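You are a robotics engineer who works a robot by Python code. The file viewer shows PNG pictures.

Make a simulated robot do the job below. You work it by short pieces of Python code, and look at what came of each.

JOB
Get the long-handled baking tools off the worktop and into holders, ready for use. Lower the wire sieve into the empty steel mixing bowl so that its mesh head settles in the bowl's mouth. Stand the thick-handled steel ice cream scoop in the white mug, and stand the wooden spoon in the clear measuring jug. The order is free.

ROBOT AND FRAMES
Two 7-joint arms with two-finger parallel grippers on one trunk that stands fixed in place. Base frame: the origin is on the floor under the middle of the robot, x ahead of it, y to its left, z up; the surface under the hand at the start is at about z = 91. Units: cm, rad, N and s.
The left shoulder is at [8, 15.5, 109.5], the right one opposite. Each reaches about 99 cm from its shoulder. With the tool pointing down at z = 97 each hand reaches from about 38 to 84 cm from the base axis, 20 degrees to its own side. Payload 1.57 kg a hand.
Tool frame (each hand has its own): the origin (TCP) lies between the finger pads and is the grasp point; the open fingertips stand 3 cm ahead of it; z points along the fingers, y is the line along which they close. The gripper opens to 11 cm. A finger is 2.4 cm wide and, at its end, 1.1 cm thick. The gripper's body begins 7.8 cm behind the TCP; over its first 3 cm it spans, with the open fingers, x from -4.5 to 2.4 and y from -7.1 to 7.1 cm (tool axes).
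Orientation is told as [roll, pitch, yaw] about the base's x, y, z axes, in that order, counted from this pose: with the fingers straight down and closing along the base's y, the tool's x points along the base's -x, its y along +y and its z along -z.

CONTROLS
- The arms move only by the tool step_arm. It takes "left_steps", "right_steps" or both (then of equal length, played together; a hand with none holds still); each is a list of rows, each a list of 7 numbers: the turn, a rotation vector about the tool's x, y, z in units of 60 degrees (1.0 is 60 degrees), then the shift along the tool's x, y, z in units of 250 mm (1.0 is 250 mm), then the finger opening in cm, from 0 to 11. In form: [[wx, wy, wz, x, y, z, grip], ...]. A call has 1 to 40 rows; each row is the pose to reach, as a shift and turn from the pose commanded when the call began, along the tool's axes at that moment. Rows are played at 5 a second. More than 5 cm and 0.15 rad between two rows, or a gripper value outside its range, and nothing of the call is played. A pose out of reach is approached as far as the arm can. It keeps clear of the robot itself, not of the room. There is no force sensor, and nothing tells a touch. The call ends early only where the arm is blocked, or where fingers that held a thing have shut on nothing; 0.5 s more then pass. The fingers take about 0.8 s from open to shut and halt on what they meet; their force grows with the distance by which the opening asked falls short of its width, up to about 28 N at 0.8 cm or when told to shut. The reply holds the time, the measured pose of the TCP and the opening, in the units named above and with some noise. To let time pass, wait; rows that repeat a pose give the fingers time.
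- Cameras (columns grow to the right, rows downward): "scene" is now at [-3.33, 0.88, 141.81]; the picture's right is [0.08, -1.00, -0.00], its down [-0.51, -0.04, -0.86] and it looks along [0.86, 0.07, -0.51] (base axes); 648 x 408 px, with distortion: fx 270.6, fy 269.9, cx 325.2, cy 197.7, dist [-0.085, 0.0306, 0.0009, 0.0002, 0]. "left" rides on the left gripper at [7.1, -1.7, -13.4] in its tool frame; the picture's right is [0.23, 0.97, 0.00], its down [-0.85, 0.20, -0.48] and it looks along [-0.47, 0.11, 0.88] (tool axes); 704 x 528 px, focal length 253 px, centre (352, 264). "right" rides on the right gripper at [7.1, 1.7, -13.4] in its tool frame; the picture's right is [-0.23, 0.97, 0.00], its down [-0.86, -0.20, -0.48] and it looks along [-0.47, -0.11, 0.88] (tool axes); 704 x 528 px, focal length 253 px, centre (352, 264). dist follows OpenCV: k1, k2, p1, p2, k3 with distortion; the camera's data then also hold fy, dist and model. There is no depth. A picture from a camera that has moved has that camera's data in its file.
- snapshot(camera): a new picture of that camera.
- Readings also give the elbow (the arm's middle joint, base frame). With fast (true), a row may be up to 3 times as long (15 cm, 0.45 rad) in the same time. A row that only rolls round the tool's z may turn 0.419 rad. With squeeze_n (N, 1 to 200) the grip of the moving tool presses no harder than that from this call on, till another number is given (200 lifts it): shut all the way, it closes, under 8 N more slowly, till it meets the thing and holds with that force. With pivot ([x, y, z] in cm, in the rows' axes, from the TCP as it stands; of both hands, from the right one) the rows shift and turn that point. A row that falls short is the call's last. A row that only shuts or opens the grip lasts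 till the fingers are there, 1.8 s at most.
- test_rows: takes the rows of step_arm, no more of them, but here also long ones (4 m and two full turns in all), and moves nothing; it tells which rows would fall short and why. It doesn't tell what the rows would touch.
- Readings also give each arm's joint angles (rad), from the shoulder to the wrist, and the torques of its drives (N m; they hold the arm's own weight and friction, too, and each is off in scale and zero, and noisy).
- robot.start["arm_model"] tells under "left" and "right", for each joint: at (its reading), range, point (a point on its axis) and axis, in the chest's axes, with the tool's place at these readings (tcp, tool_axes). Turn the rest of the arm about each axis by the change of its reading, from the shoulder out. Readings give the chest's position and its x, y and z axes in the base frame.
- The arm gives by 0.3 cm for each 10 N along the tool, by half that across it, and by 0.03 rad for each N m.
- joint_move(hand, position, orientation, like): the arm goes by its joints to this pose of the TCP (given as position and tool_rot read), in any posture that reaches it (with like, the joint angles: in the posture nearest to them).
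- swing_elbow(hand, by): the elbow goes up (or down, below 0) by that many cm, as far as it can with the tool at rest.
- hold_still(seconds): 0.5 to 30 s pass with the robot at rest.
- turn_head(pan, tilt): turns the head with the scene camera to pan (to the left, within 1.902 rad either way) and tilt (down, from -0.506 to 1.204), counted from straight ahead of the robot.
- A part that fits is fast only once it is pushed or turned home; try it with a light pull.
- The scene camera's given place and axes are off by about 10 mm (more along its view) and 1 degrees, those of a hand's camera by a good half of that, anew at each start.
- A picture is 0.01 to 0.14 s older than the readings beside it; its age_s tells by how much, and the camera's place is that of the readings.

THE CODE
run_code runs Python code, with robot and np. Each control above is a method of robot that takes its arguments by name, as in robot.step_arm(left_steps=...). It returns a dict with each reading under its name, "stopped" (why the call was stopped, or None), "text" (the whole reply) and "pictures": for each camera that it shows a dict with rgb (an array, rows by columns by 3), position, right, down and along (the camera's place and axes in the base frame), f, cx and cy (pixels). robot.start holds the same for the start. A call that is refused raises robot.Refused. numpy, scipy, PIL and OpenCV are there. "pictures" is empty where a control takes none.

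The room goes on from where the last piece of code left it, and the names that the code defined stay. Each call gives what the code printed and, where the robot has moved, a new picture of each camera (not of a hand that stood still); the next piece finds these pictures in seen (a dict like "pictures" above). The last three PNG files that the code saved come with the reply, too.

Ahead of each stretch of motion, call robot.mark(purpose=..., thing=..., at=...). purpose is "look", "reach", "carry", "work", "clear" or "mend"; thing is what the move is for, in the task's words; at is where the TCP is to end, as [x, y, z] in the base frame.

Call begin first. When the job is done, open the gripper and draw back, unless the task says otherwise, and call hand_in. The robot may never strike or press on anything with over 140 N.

Request:
begin()

```text
The code runs in /workdir/runs/start0.
time_s: 0.0
left_position: [56.0, 26.12, 126.79]
left_tool_rot: [0.001, 0.001, -0.001]
left_gripper_width: 11.0
left_joint angles: [0.066, 0.246, -0.017, 1.271, -0.155, 1.609, -0.091]
left_joint torques: [-2.32, -14.08, 1.0, -7.63, -0.01, 0.09, 0.06]
left_elbow: [21.32, 22.27, 145.96]
right_position: [47.12, -20.3, 121.77]
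right_tool_rot: [0.0, -0.001, 0.002]
right_gripper_width: 11.01
right_joint angles: [-0.044, -0.002, -0.017, 1.749, -0.162, 1.4, 0.054]
right_joint torques: [-0.8, -8.87, 1.28, -9.1, -0.08, 0.08, 0.1]
right_elbow: [11.9, -21.89, 148.2]
chest position: [8.36, 0.03, 109.52]
chest axes: [[1.0, 0.0004, -0.0027], [-0.0004, 1.0, -0.0001], [0.0027, 0.0001, 1.0]]
head pan, tilt: [0.084, 0.532]
at 0 s; pictures: scene, right, left
```

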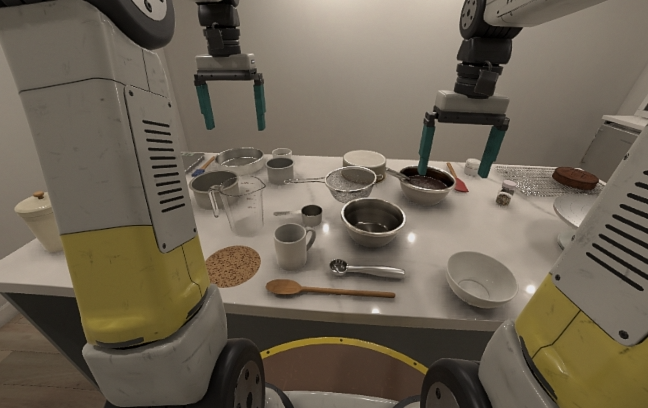

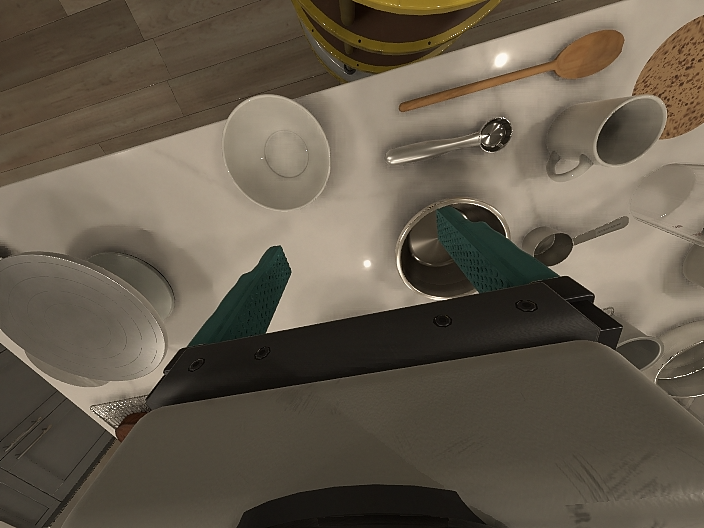

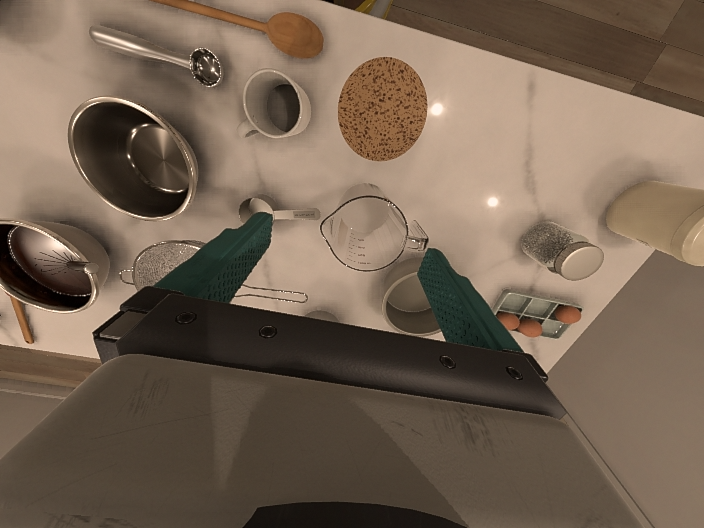

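```python
import numpy as np, cv2
from PIL import Image
S=robot.start
print(S.keys())
for k,p in S['pictures'].items():
    print(k,{a:(b if a!='rgb' else b.shape) for a,b in p.items()})
print(S['arm_model'])
def crop(p,box,name,s=4):
    im=Image.fromarray(np.array(p['rgb']).astype(np.uint8)).crop(box)
    im=im.resize((im.width*s,im.height*s),Image.LANCZOS); im.save(name)
P0=S['pictures']
crop(P0['scene'],(180,130,480,330),'a.png',5)
crop(P0['left'],(40,0,460,340),'b.png',4)
crop(P0['right'],(370,10,704,310),'c.png',4)
print([m for m in dir(robot) if not m.startswith('_')])
```

```text
dict_keys(['stopped', 'text', 'time_s', 'left_position', 'left_tool_rot', 'left_gripper_width', 'left_joint angles', 'left_joint torques', 'left_elbow', 'right_position', 'right_tool_rot', 'right_gripper_width', 'right_joint angles', 'right_joint torques', 'right_elbow', 'chest position', 'chest axes', 'head pan, tilt', 'pictures', 'arm_model'])
scene {'position': array([ -3.33,   0.88, 141.81]), 'right': array([ 8.390e-02, -9.965e-01, -1.000e-04]), 'down': array([-0.5085, -0.0427, -0.86  ]), 'along': array([ 0.857 ,  0.0723, -0.5103]), 'f': 270.6, 'cx': 325.2, 'cy': 197.7, 'fy': 269.9, 'dist': array([-0.085 ,  0.0306,  0.0009,  0.0002,  0.    ]), 'model': 'radial', 'age_s': 0.034, 'rgb': (408, 648, 3)}
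right {'position': array([ 39.91, -18.71, 135.18]), 'right': array([2.263e-01, 9.741e-01, 7.000e-04]), 'down': array([ 0.8549, -0.199 ,  0.4791]), 'along': array([ 0.4668, -0.1078, -0.8778]), 'f': 253.4, 'cx': 352.0, 'cy': 264.0, 'age_s': 0.051, 'rgb': (528, 704, 3)}
left {'position': array([ 48.89,  24.58, 140.19]), 'right': array([-2.297e-01,  9.733e-01, -2.000e-04]), 'down': array([0.8543, 0.2019, 0.479 ]), 'along': array([ 0.4663,  0.1099, -0.8778]), 'f': 253.4, 'cx': 352.0, 'cy': 264.0, 'age_s': 0.029, 'rgb': (528, 704, 3)}
{'left': {'at': [0.0672, 0.24627, -0.01745, 1.2706, -0.15516, 1.60902, -0.09093], 'range': [[-2.25147, 2.25147], [-1.46608, 2.05949], [-2.56563, 2.56563], [0.03491, 2.56563], [-2.86234, 2.86234], [-2.00713, 2.00713], [-3.00197, 3.00197]], 'point': [[-0.25, 13.1, -14.77], [-0.29, 15.49, 0.03], [2.54, 17.5, 11.28], [12.87, 22.34, 36.54], [23.73, 23.94, 40.82], [47.26, 26.09, 41.83], [47.29, 26.1, 34.83]], 'axis': [[-0.0026, 0.1592, 0.9872], [-0.0667, 0.985, -0.159], [-0.2407, -0.1706, -0.9555], [-0.0836, 0.9844, -0.1547], [-0.9949, -0.0912, -0.0426], [-0.0913, 0.9958, -0.0002], [-0.0044, -0.0002, 1.0]], 'slides': [False, False, False, False, False, False, False], 'tcp': [47.37, 26.1, 17.53], 'tool_axes': [[-1.0, -0.0005, -0.0044], [-0.0005, 1.0, 0.0002], [0.0044, 0.0002, -1.0]]}, 'right': {'at': [-0.04346, -0.00192, -0.01676, 1.7483, -0.16249, 1.39975, 0.05376], 'range': [[-2.25147, 2.25147], [-1.46608, 2.05949], [-2.56563, 2.56563], [0.03491, 2.56563], [-2.86234, 2.86234], [-2.00713, 2.00713], [-3.00197, 3.00197]], 'point': [[-0.25, -13.12, -14.78], [-0.29, -15.51, 0.03], [-0.35, -17.39, 11.65], [3.38, -21.67, 38.78], [15.0, -21.65, 40.69], [38.29, -20.38, 36.77], [38.32, -20.38, 29.77]], 'axis': [[0.0026, 0.1594, -0.9872], [-0.0439, 0.9863, 0.1591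], [-0.0046, -0.1595, 0.9872], [-0.0271, 0.9869, 0.1593], [0.9847, 0.0537, -0.1656], [-0.0545, 0.9985, -0.0002], [0.0047, 0.0001, -1.0]], 'slides': [False, False, False, False, False, False, False], 'tcp': [38.4, -20.38, 12.47], 'tool_axes': [[-1.0, -0.0008, -0.0047], [-0.0008, 1.0, 0.0001], [0.0047, 0.0001, -1.0]]}}
['Refused', 'start']
at 0 s; pictures: a.png, b.png, c.png
```

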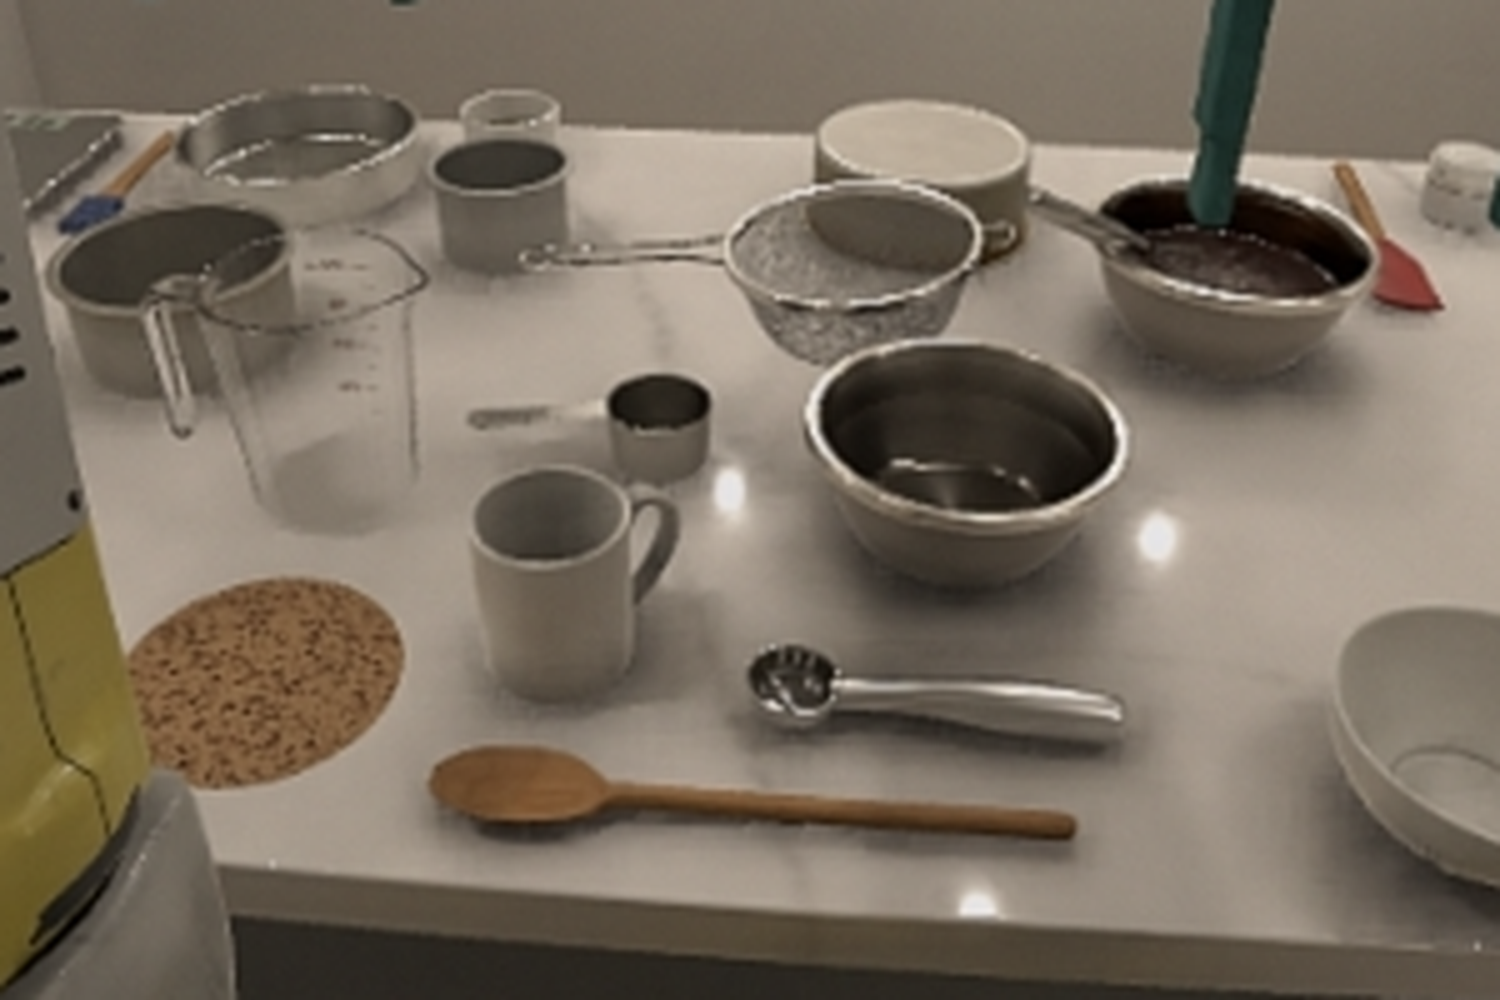

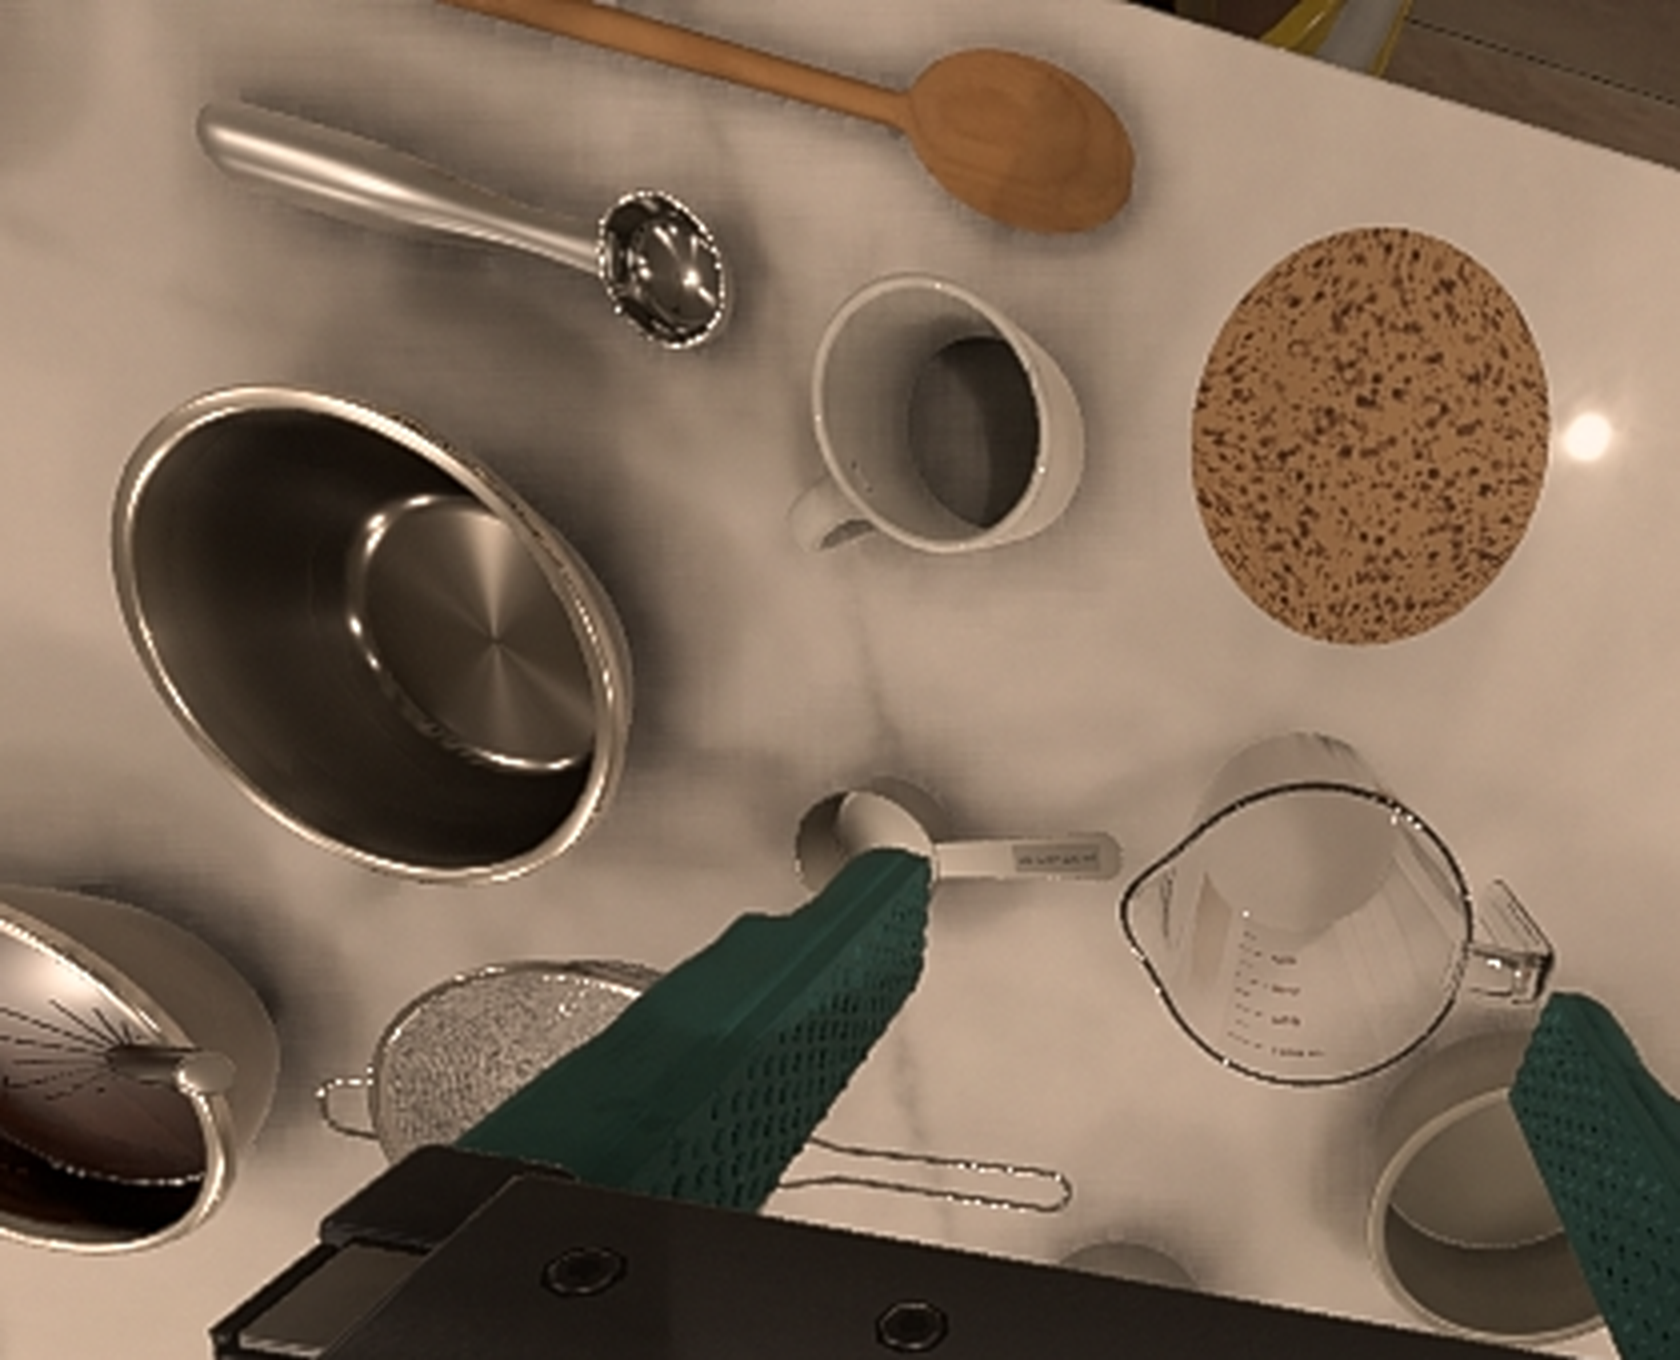

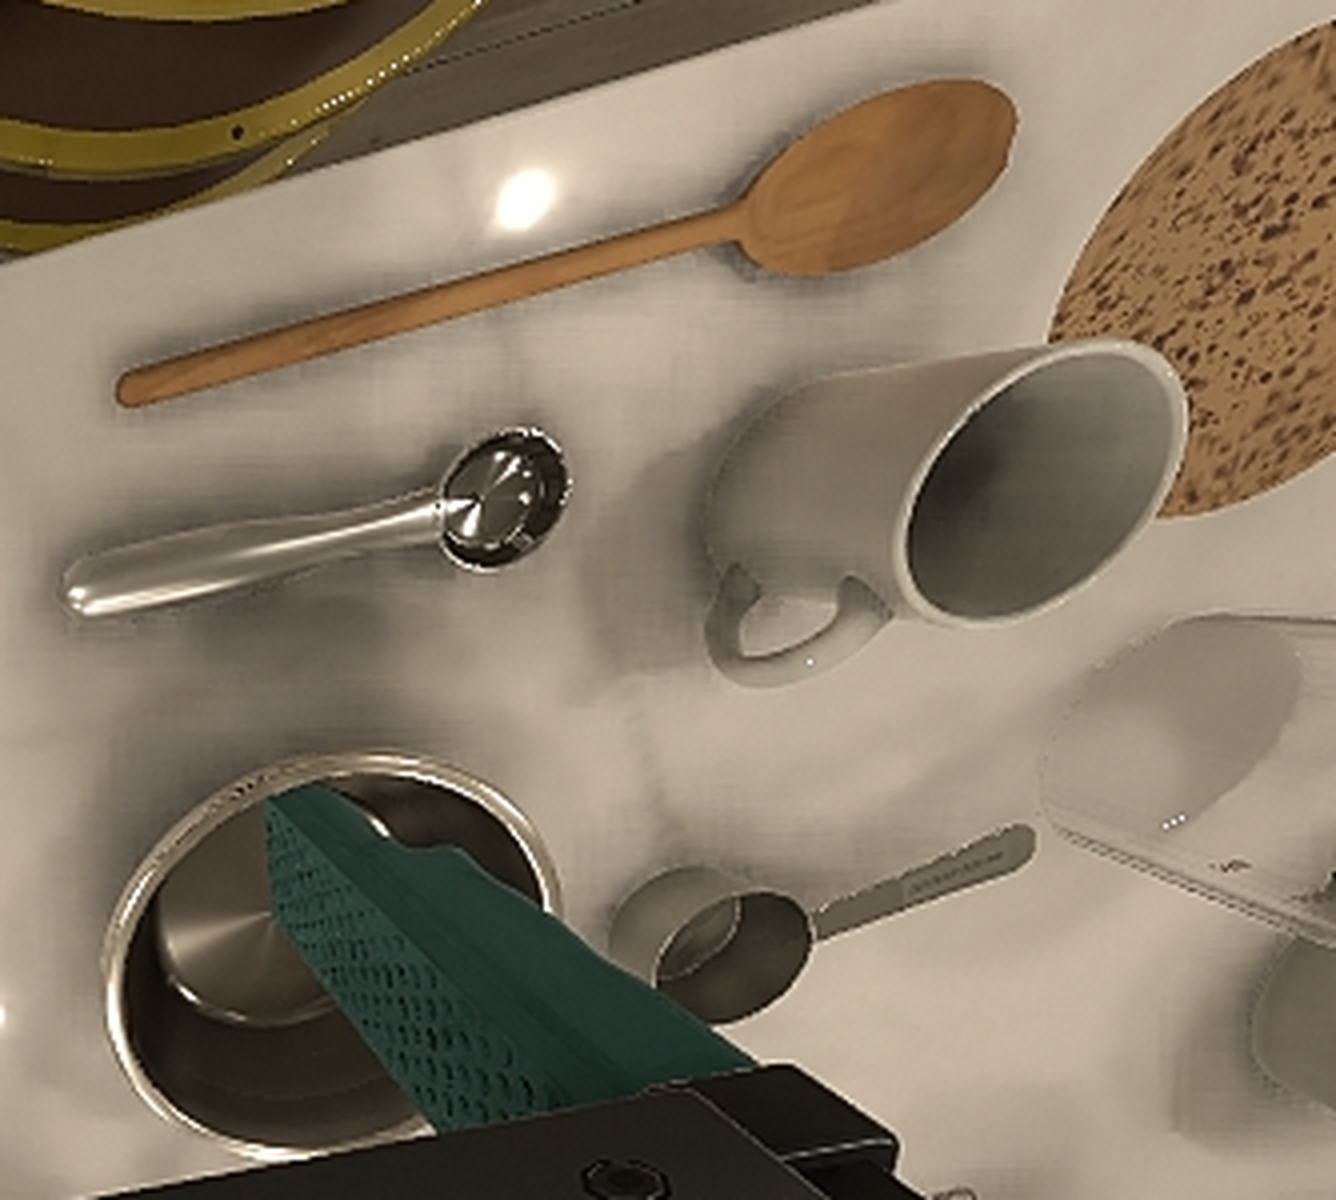

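```python
from scipy.spatial.transform import Rotation as Rot
from scipy.optimize import least_squares
def camR(p): 
    R=np.array([p['right'],p['down'],p['along']],float).T
    U,_,Vt=np.linalg.svd(R); return U@Vt
def Kd(p):
    K=np.array([[p['f'],0,p['cx']],[0,p.get('fy',p['f']),p['cy']],[0,0,1.]])
    return K,np.array(p.get('dist',np.zeros(5)),float)
CORR={'scene':np.zeros(6),'left':np.zeros(6),'right':np.zeros(6)}
def pose(p,c):
    R=camR(p); return R@Rot.from_rotvec(c[:3]).as_matrix(), np.array(p['position'],float)+R@c[3:]
def ray(p,uv,c):
    K,d=Kd(p); R,t=pose(p,c)
    x=cv2.undistortPointsIter(np.array([[uv]],float),K,d,None,None,(3,100,1e-9))[0,0] if hasattr(cv2,'undistortPointsIter') else cv2.undistortPoints(np.array([[uv]],float),K,d)[0,0]
    v=R@np.array([x[0],x[1],1]); return t,v/np.linalg.norm(v)
def proj(p,X,c):
    K,d=Kd(p); R,t=pose(p,c)
    Y=(np.atleast_2d(X)-t)@R
    x=Y[:,0]/Y[:,2]; y=Y[:,1]/Y[:,2]; r2=x*x+y*y
    k=1+d[0]*r2+d[1]*r2*r2+d[4]*r2**3
    xd=x*k+2*d[2]*x*y+d[3]*(r2+2*x*x); yd=y*k+d[2]*(r2+2*y*y)+2*d[3]*x*y
    return np.c_[K[0,0]*xd+K[0,2],K[1,1]*yd+K[1,2]]
def onz(p,uv,z,c):
    t,v=ray(p,uv,c); return t+v*(z-t[2])/v[2]
def tri(rays):
    A=np.zeros((3,3));b=np.zeros(3)
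    for t,v in rays:
        M=np.eye(3)-np.outer(v,v);A+=M;b+=M@t
    X=np.linalg.solve(A,b)
    return X,[round(float(np.linalg.norm(np.cross(X-t,v))),2) for t,v in rays]
A=lambda x,y:(180+x/5,130+y/5); B=lambda x,y:(40+x/4,y/4); C=lambda x,y:(370+x/4,10+y/4)
pts={
'spoon_end':dict(scene=A(1077,826),right=C(116,392)),
'spoon_tip':dict(scene=A(430,778),right=C(1013,108),left=B(1131,178)),
'spoon_neck':dict(scene=A(608,795),right=C(743,222),left=B(908,113)),
'scoop_end':dict(scene=A(1124,714),right=C(63,590),left=B(198,125)),
'scoop_neck':dict(scene=A(836,692),right=C(441,512),left=B(600,255)),
'scoop_head':dict(scene=A(793,682),right=C(505,499),left=B(662,269)),
'mc_tip':dict(scene=A(467,419),right=C(1035,838),left=B(1122,855)),
'mc_root':dict(scene=A(608,409),right=C(814,927),left=B(934,860)),
'sv_tip':dict(scene=A(520,260),left=B(1070,1192)),
'sv_hook':dict(scene=A(1015,235),left=B(320,1103)),
'spout':dict(scene=A(428,275),left=B(1122,915)),
'bowl_bottom':dict(right=C(280,918),left=B(495,641)),
}
np.set_printoptions(precision=2,suppress=True)
for n,o in pts.items():
    print(n,*tri([ray(P0[k],uv,CORR[k]) for k,uv in o.items()]))
```

```text
spoon_end [ 39.17 -11.56  91.27] [0.19, 0.19]
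spoon_tip [38.83 18.17 91.85] [0.25, 0.8, 0.84]
spoon_neck [39.31  9.97 91.5 ] [0.26, 0.29, 0.42]
scoop_end [ 45.63 -14.71  92.14] [0.16, 0.31, 0.38]
scoop_neck [46.08 -0.53 92.46] [0.37, 0.38, 0.59]
scoop_head [46.1   1.71 92.79] [0.26, 0.32, 0.42]
mc_tip [63.55 22.35 95.44] [0.08, 0.29, 0.31]
mc_root [65.69 14.08 95.42] [0.15, 0.3, 0.37]
sv_tip [81.75 22.87 97.07] [0.1, 0.1]
sv_hook [ 82.85 -12.07  99.8 ] [0.16, 0.16]
spout [ 62.43  23.25 106.05] [0.1, 0.1]
bowl_bottom [61.84 -6.92 91.53] [0.06, 0.06]
at 0 s; pictures: none, as the robot has not moved
```

```python
def snap(cam,n=4):
    ps=[robot.snapshot(camera=cam)['pictures'][cam] for _ in range(n)]
    p=dict(ps[-1]); p['rgb']=np.mean([q['rgb'] for q in ps],0).round().astype(np.uint8)
    for k in ('position','right','down','along'): p[k]=np.mean([q[k] for q in ps],0)
    return p
Q0={k:snap(k) for k in ('scene','left','right')}
for k in Q0: print(k,Q0[k]['position'],Q0[k]['along'])
crop(Q0['scene'],(275,150,415,255),'a.png',10)
crop(Q0['scene'],(195,165,335,280),'b.png',10)
crop(Q0['scene'],(180,50,520,190),'c.png',5)
```

```text
scene [ -3.33   0.88 141.81] [ 0.86  0.07 -0.51]
left [ 48.89  24.58 140.19] [ 0.47  0.11 -0.88]
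right [ 39.91 -18.71 135.18] [ 0.47 -0.11 -0.88]
at 0 s; pictures: a.png, b.png, c.png
```

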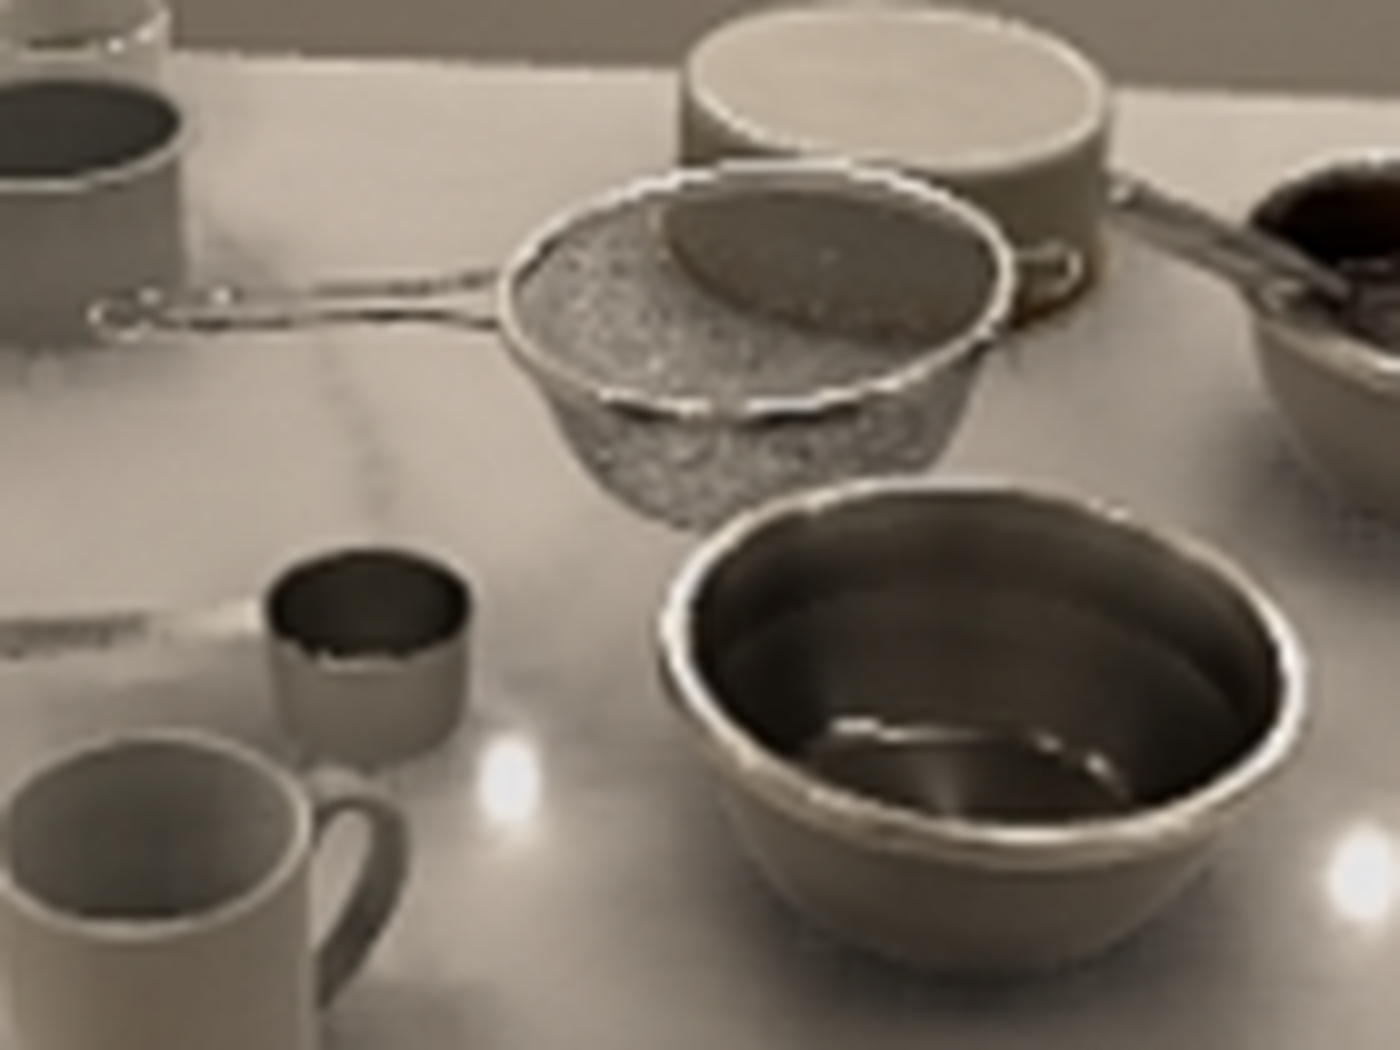

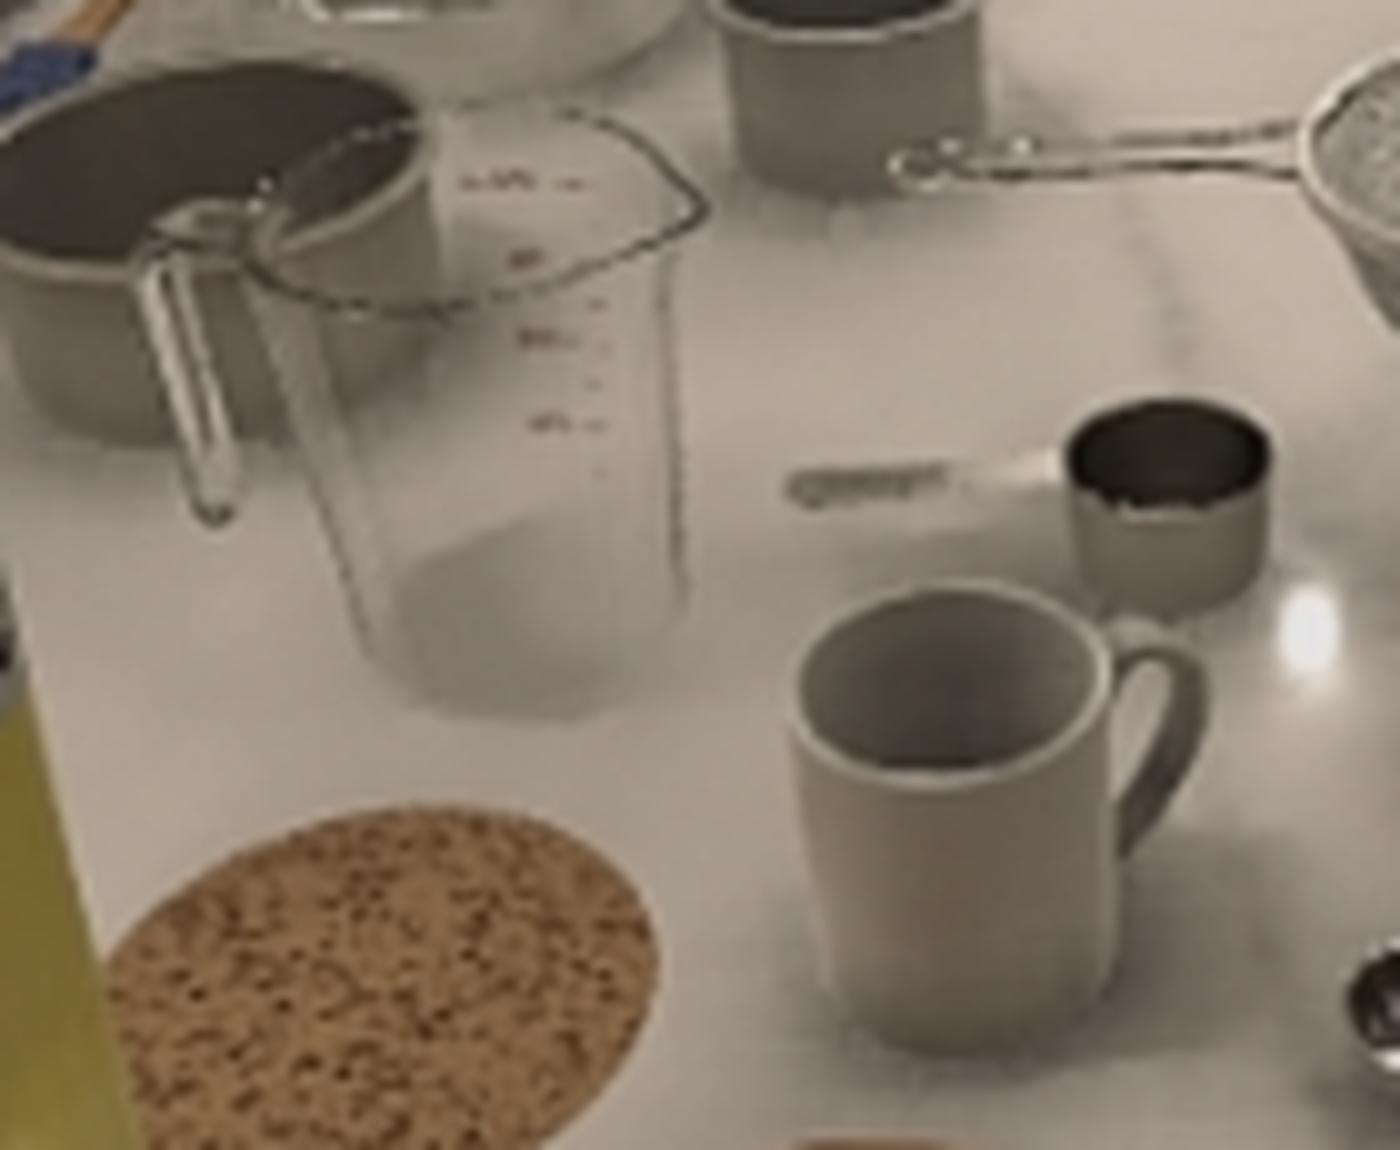

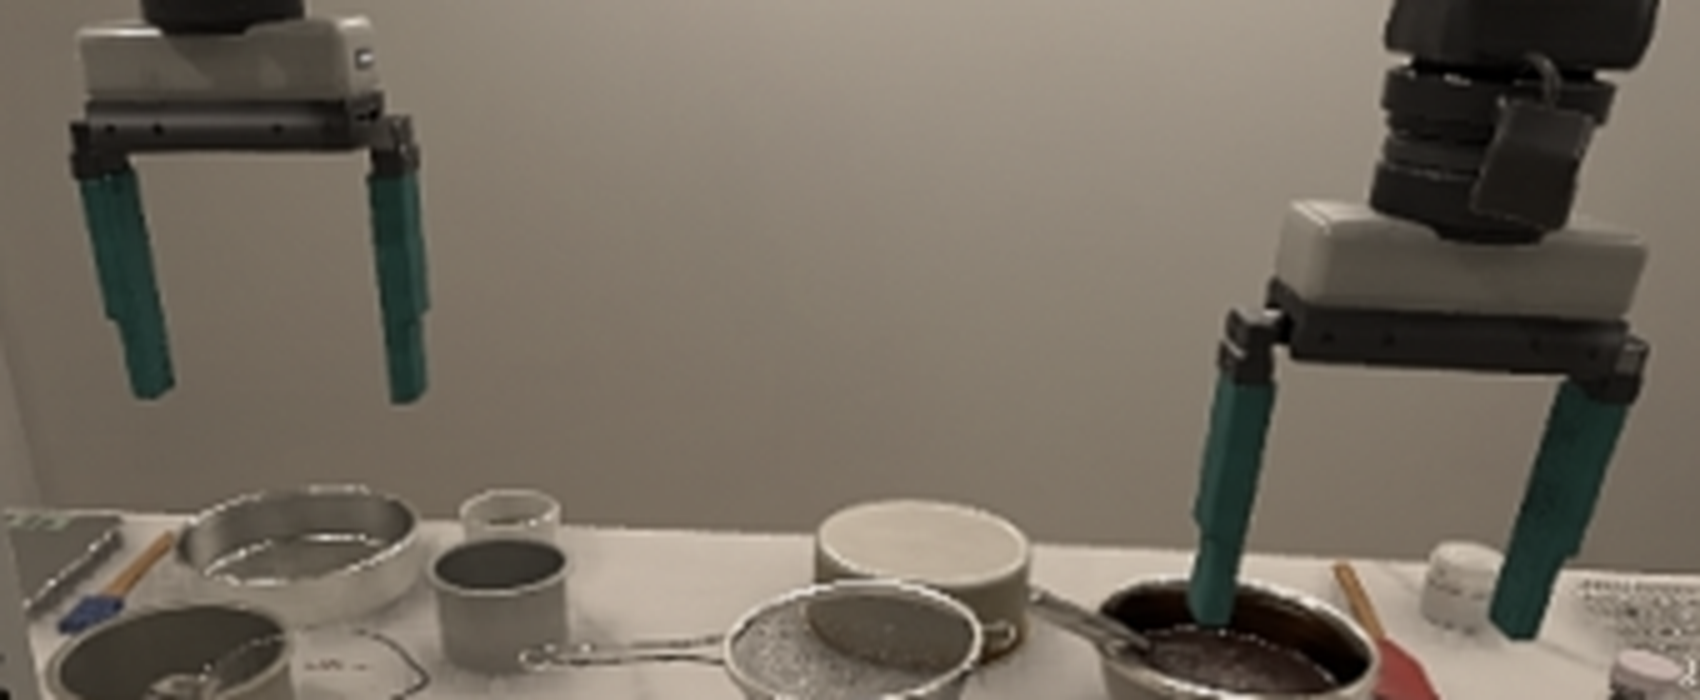

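```python
A2=lambda x,y:(275+x/10,150+y/10); A3=lambda x,y:(195+x/10,165+y/10); A4=lambda x,y:(180+x/5,50+y/5)
M=lambda f,l:[f(*q) for q in l]
V={'scene':('scene',Q0['scene']),'left':('left',Q0['left']),'right':('right',Q0['right'])}
circ={
'mug':dict(init=[48.5,13,101.5,4],obs=dict(
 scene=M(A3,[(795,700),(830,630),(900,592),(970,583),(1060,602),(1105,665),(1075,730),(1000,772),(930,780),(840,758)]),
 left=M(B,[(817,385),(840,315),(908,279),(985,310),(1035,385),(1046,450),(1020,515),(945,549),(880,525),(832,460)]),
 right=M(C,[(898,550),(925,470),(985,395),(1050,355),(1110,344),(1165,365),(1182,415),(1160,495),(1100,570),(1040,610),(985,622),(925,605)]))),
'bowl':dict(init=[62,-7,100,9],obs=dict(
 scene=M(A2,[(678,630),(720,565),(810,505),(950,482),(1120,518),(1240,595),(1290,680),(1250,760),(1150,820),(1020,842),(900,825),(800,785),(715,715)]),
 left=M(B,[(122,550),(160,440),(260,397),(380,420),(500,495),(590,605),(617,700),(585,820),(470,874),(330,848),(220,765),(145,650)]),
 right=M(C,[(112,990),(150,880),(240,795),(380,762),(480,795),(550,900),(135,1080),(200,1135),(290,1155)]))),
'jug':dict(init=[60,29,106,5],obs=dict(
 scene=M(A3,[(248,260),(275,190),(360,132),(480,108),(570,113),(440,312),(340,306),(285,290)]),
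 left=M(B,[(1260,793),(1320,785),(1400,808),(1455,860),(1471,930),(1445,1010),(1390,1065),(1315,1084),(1240,1065)]))),
'cork':dict(init=[45,27,91.5,7],obs=dict(
 scene=M(A3,[(110,960),(200,880),(320,820),(440,803),(560,828),(640,895),(660,970),(625,1070),(550,1145)]),
 left=M(B,[(1191,440),(1230,315),(1310,245),(1390,227),(1480,260),(1535,335),(1550,430),(1520,545),(1450,620),(1355,645),(1265,610),(1210,530)]),
 right=M(C,[(1050,335),(1100,230),(1180,130),(1260,62),(1330,20),(1170,520),(1260,500),(1330,463)]))),
}
known=[('scene',A4(152,391),[56,26.12+6.05,123.79]),('scene',A4(406,396),[56,26.12-6.05,123.79]),('scene',A4(1212,615),[47.12,-20.3+6.05,118.77]),('scene',A4(1514,629),[47.12,-20.3-6.05,118.77])]
pts.pop('spoon_tip',None)
th=np.linspace(0,2*np.pi,181)
def cpts(c): return np.c_[c[0]+c[3]*np.cos(th),c[1]+c[3]*np.sin(th),c[2]+0*th]
def d2curve(U,q):
    q=np.array(q); a=U[:-1]; b=U[1:]; d=b-a
    t=np.clip(((q[:,None]-a)*d).sum(2)/(d*d).sum(1),0,1)
    e=q[:,None]-(a+t[...,None]*d); n=np.linalg.norm(e,axis=2); i=n.argmin(1); r=np.arange(len(q))
    return n[r,i]*np.sign(d[i,0]*e[r,i,1]-d[i,1]*e[r,i,0])
cams=['scene','left','right']
def BA(show=True):
    pn=list(pts); cn=list(circ)
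    x0=np.r_[np.concatenate([CORR[c] for c in cams]),np.concatenate([tri([ray(V[k][1],uv,CORR[V[k][0]]) for k,uv in pts[n].items()])[0] for n in pn]),np.concatenate([circ[n]['init'] for n in cn])]
    def un(x):
        return {c:x[6*i:6*i+6] for i,c in enumerate(cams)},dict(zip(pn,x[18:18+3*len(pn)].reshape(-1,3))),dict(zip(cn,x[18+3*len(pn):].reshape(-1,4)))
    def f(x):
        c,P,Cc=un(x); r=[]
        for k in cams:
            s=1 if k=='scene' else .55
            r+=list(c[k][:3]/(.012*s)); r+=list(c[k][3:]/(np.array([.6,.6,1.])*s))
        for n in pn:
            for k,uv in pts[n].items(): r+=list((proj(V[k][1],P[n],c[V[k][0]])[0]-uv)/.9)
        for n in cn:
            for k,q in circ[n]['obs'].items(): r+=list(d2curve(proj(V[k][1],cpts(Cc[n]),c[V[k][0]]),q)/.9)
        for k,uv,X in known: r+=list((proj(V[k][1],np.array(X),c[V[k][0]])[0]-uv)/.9)
        return np.array(r)
    s=least_squares(f,x0,loss='soft_l1'); c,P,Cc=un(s.x)
    CORR.update(c)
    if show:
        print('rms',np.sqrt(np.mean(s.fun**2)))
        for k in cams: print(k,np.degrees(c[k][:3]),c[k][3:])
        for n in pn: print(n,P[n])
        for n in cn: print(n,Cc[n])
        print(s.fun[-2*len(known):])
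    return P,Cc
PT,CI=BA()
sv=dict(scene=M(A2,[(505,295),(540,238),(660,183),(780,163),(900,182),(985,225),(1008,275),(985,330),(900,380),(750,410),(620,398),(540,355)]),left=M(B,[(375,1100),(395,1035),(450,990),(530,966),(600,975),(385,1150)]))
def tc(x): return (np.c_[x[3]*np.cos(th),x[3]*np.sin(th),0*th])@Rot.from_rotvec([x[4],x[5],0]).as_matrix().T+x[:3]
s=least_squares(lambda x:np.concatenate([d2curve(proj(V[k][1],tc(x),CORR[V[k][0]]),q) for k,q in sv.items()]),[82,-1,99,8,0,0]); print('sieve',s.x[:4],np.degrees(s.x[4:]),s.fun)
```

```text
rms 0.5711427453285188
scene [-0.35  0.16 -0.22] [ 0.06 -0.48  1.08]
left [-0.13 -0.    0.18] [-0.2  -0.22 -0.26]
right [ 0.16 -0.29  0.07] [-0.1   0.4   0.27]
spoon_end [ 39.56 -11.79  91.45]
spoon_neck [39.49  9.63 91.76]
scoop_end [ 45.68 -14.87  92.45]
scoop_neck [46.2  -0.79 92.86]
scoop_head [46.21  1.42 93.05]
mc_tip [63.79 21.98 95.11]
mc_root [65.83 13.69 95.3 ]
sv_tip [82.08 22.51 96.64]
sv_hook [ 82.38 -12.1   99.99]
spout [ 62.4  22.9 105.9]
bowl_bottom [61.85 -7.33 91.45]
mug [ 48.74  13.56 100.46   3.78]
bowl [61.79 -7.47 98.22  8.76]
jug [ 62.08  29.9  105.63   5.88]
cork [45.83 28.99 91.07  7.5 ]
[ 0.4   0.27  0.45  0.07 -0.37 -0.36  0.36 -0.22]
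sieve [82.14 -0.91 99.26  8.6 ] [-6.31 -3.71] [ 0.14 -0.03 -0.48 -0.04 -0.26  0.3   0.48  0.36 -0.35 -0.57 -0.47 -0.76
 -0.09 -0.74 -0.82  0.96  0.88  0.58]
at 0 s; pictures: none, as the robot has not moved
```

```python
from scipy.spatial.transform import Slerp, RotationSpline
from scipy.interpolate import CubicSpline, PchipInterpolator
R0=np.diag([-1.,1,-1])
def Rrpy(r): return Rot.from_euler('xyz',r).as_matrix()@R0
def rpy(R): return Rot.from_matrix(R@R0).as_euler('xyz')
Rx=lambda a:Rot.from_euler('x',a,degrees=True).as_matrix()
Ry=lambda a:Rot.from_euler('y',a,degrees=True).as_matrix()
Rz=lambda a:Rot.from_euler('z',a,degrees=True).as_matrix()
CMD={h:[np.array(S[h+'_position'],float),R0.copy(),11.] for h in ('left','right')}
LAST=S
def plan(h,wps,v=3.2,w=0.125,start=None,ein=True,eout=True):
    p0,Rs,g0=start or CMD[h]
    Ps=np.array([p0]+[q[0] for q in wps],float); Rr=Rot.from_matrix([Rs]+[q[1] for q in wps]); G=np.array([g0]+[q[2] for q in wps],float)
    vs=[q[3] if len(q)>3 else v for q in wps]
    d=[max(np.linalg.norm(Ps[i+1]-Ps[i])/vs[i],(Rr[i].inv()*Rr[i+1]).magnitude()/w,.3) for i in range(len(wps))]
    T=np.r_[0,np.cumsum(d)]
    fp=PchipInterpolator(T,Ps); rv=(Rr[0].inv()*Rr).as_rotvec(); fr=PchipInterpolator(T,rv)
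    n=int(np.ceil(T[-1]+.9*ein+.9*eout)); sp=np.ones(n)
    if ein and n>2: sp[0]=.35; sp[1]=min(sp[1],.75)
    if eout and n>2: sp[-1]=.35; sp[-2]=min(sp[-2],.75)
    ts=np.cumsum(sp)/sp.sum()*T[-1]; ts[-1]=T[-1]
    return [[fp(t),(Rr[0]*Rot.from_rotvec(fr(t))).as_matrix(),float(np.interp(t,T,G))] for t in ts]
def rows(h,ps):
    p0,Rs,_=CMD[h]
    return [[float(a) for a in np.r_[Rot.from_matrix(Rs.T@R).as_rotvec()/(np.pi/3),Rs.T@(np.array(p)-p0)/25,g]] for p,R,g in [q[:3] for q in ps]]
def test(h,ps): 
    r=robot.test_rows(**{h+'_steps':rows(h,ps)}); print(len(ps),'rows:',r['text']); return r
def play(h,ps,**kw):
    global LAST
    r=robot.step_arm(**{h+'_steps':rows(h,ps)},**kw); LAST=r
    CMD[h]=[np.array(ps[-1][0],float),ps[-1][1],ps[-1][2]]
    Rm=Rrpy(r[h+'_tool_rot'])
    print('t',r['time_s'],'stopped',r['stopped'],'pos',r[h+'_position'],'err',np.array(r[h+'_position'])-CMD[h][0],'rot err',np.degrees(Rot.from_matrix(Rm@CMD[h][1].T).as_rotvec()),'grip',r[h+'_gripper_width'],'\n q',r[h+'_joint angles'],'\n tau',r[h+'_joint torques'],'elbow',r[h+'_elbow'])
    if r['stopped']: print(r['text'])
    return r
AM=S['arm_model']; CP=np.array(S['chest position']); CA=np.array(S['chest axes']).T
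def fk(h,q):
    m=AM[h]; R=np.eye(3); t=np.zeros(3); P=[];Ax=[]
    for i in range(7):
        a=np.array(m['axis'][i]); a/=np.linalg.norm(a); p=np.array(m['point'][i]); P.append(CP+CA@(R@p+t)); Ax.append(CA@R@a)
        Ri=Rot.from_rotvec(a*(q[i]-m['at'][i])).as_matrix(); t=R@(p-Ri@p)+t; R=R@Ri
    return CP+CA@(R@np.array(m['tcp'])+t),CA@R@np.array(m['tool_axes']).T,np.array(P),np.array(Ax)
def ik(h,p,R,q0):
    lo,hi=np.array(AM[h]['range']).T; q0=np.clip(q0,lo+.011,hi-.011)
    def f(q):
        a,b,_,_=fk(h,q); return np.r_[a-p,30*Rot.from_matrix(b@R.T).as_rotvec(),.1*(q-q0)]
    s=least_squares(f,q0,bounds=(lo+.01,hi-.01)); return s.x,np.linalg.norm(s.fun[:6])
print(fk('left',S['left_joint angles'])[:2])
for lean in (0,3,5,7,9,12):
    R=Ry(-lean)@Rz(90)@R0
    print(lean,*ik('left',np.array([82.1,12.5,98.5]),R,np.array(S['left_joint angles'])))
    test('left',[[np.array([82.1,12.5,98.5]),R,6]])
```

```text
(array([ 55.77,  26.07, 126.93]), array([[-1.,  0.,  0.],
       [ 0.,  1., -0.],
       [-0., -0., -1.]]))
0 [-0.08  1.3  -0.11  0.21 -0.06  1.62  1.62] 0.6751238195660735
1 rows: left hand would fall short: row 1 (row 1: the arm is stretched; short by 1.7 cm and 0.07 rad; no clear posture reaches the last pose from here; it does with the tool turned by [0.0, -0.262, 0.0] rad about the base axes)
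3 [-0.1   1.21 -0.17  0.42 -0.01  1.48  1.61] 0.004080066630335765
1 rows: every row is in reach
5 [-0.13  1.14 -0.22  0.57  0.04  1.36  1.6 ] 0.001942371843326607
1 rows: every row is in reach
7 [-0.15  1.09 -0.25  0.68  0.06  1.27  1.59] 0.0013349266623935813
1 rows: every row is in reach
9 [-0.17  1.05 -0.28  0.77  0.08  1.19  1.58] 0.001056847410265531
1 rows: every row is in reach
12 [-0.2   1.   -0.32  0.88  0.11  1.08  1.56] 0.0008895144658958266
1 rows: every row is in reach
at 0 s; pictures: scene
```

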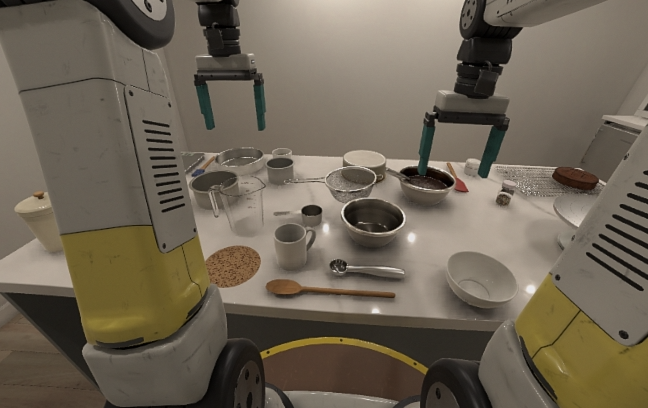

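```python
HC={}
for h in ('left','right'):
    Rt=Rrpy(S[h+'_tool_rot']); HC[h]=(Rt.T@camR(P0[h]),Rt.T@(P0[h]['position']-np.array(S[h+'_position'])))
def vcam(h,p,R):
    Rc=R@HC[h][0]; return dict(position=p+R@HC[h][1],right=Rc[:,0],down=Rc[:,1],along=Rc[:,2],f=253.4,cx=352.,cy=264.)
for p,lean,yaw in [((77,13,111),13,90),((79.5,12.5,107),11,90),((75,14,113),13,78)]:
    R=Ry(-lean)@Rz(yaw)@R0;c=vcam('left',np.array(p,float),R)
    print(p,proj(c,np.array([[82,-9.5,99.5],[82,7.7,98.3],[73.5,-1,99],[90.7,-1,99],[82,22.5,96.6],[61.8,-7.5,98]]),CORR['left']).round().tolist(),ik('left',np.array(p,float),R,np.array(S['left_joint angles'])))
ps=plan('left',[[(68,18,120.5),Ry(-9)@Rz(52)@R0,8.5],[(78,12.8,109.5),Ry(-12)@Rz(90)@R0,6.5]])
test('left',ps);
```

```text
(77, 13, 111) [[401.0, -152.0], [345.0, 148.0], [474.0, 55.0], [265.0, 7.0], [324.0, 269.0], [702.0, -26.0]] (array([-0.26,  0.74, -0.33,  1.03,  0.06,  1.18,  1.58]), np.float64(0.0007887625178806516))
(79.5, 12.5, 107) [[439.0, -216.0], [357.0, 162.0], [518.0, 54.0], [261.0, -7.0], [329.0, 294.0], [804.0, -43.0]] (array([-0.22,  0.87, -0.31,  0.89,  0.07,  1.22,  1.58]), np.float64(0.0008468458073490869))
(75, 14, 113) [[304.0, -146.0], [320.0, 138.0], [415.0, 19.0], [223.0, 29.0], [329.0, 257.0], [625.0, -128.0]] (array([-0.25,  0.66, -0.29,  1.1 ,  0.01,  1.18,  1.38]), np.float64(0.0007114041801729444))
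15 rows: every row is in reach
at 0 s; pictures: scene
```

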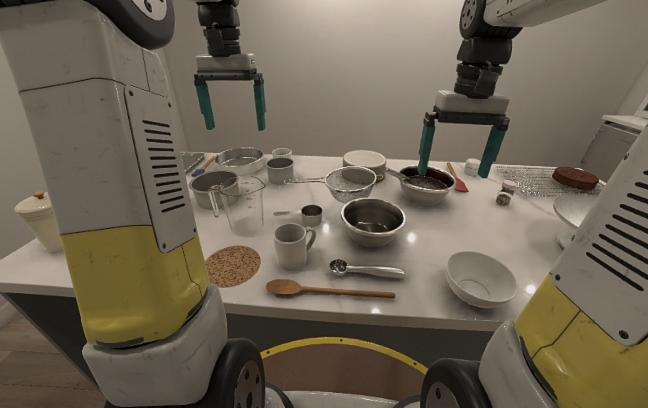

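```python
robot.mark(purpose='reach',thing='wire sieve',at=[82.1,12.5,98.5])
r=play('left',ps)
Q1={k:snap(k) for k in ('scene','left')}
crop(Q1['left'],(200,0,540,320),'a.png',4)
crop(Q1['scene'],(255,110,415,230),'b.png',9)
```

```text
t 4.1 stopped None pos [78.0, 12.77, 109.4] err [ 0.   -0.03 -0.1 ] rot err [ 0.06  0.2  -0.05] grip 6.61 
 q [-0.209, 0.777, -0.236, 0.983, -0.005, 1.192, 1.609] 
 tau [-4.75, -22.68, -0.89, -8.48, -0.03, -0.21, 0.05] elbow [37.63, 14.28, 135.31]
at 4 s; pictures: scene, left, a.png, b.png
```

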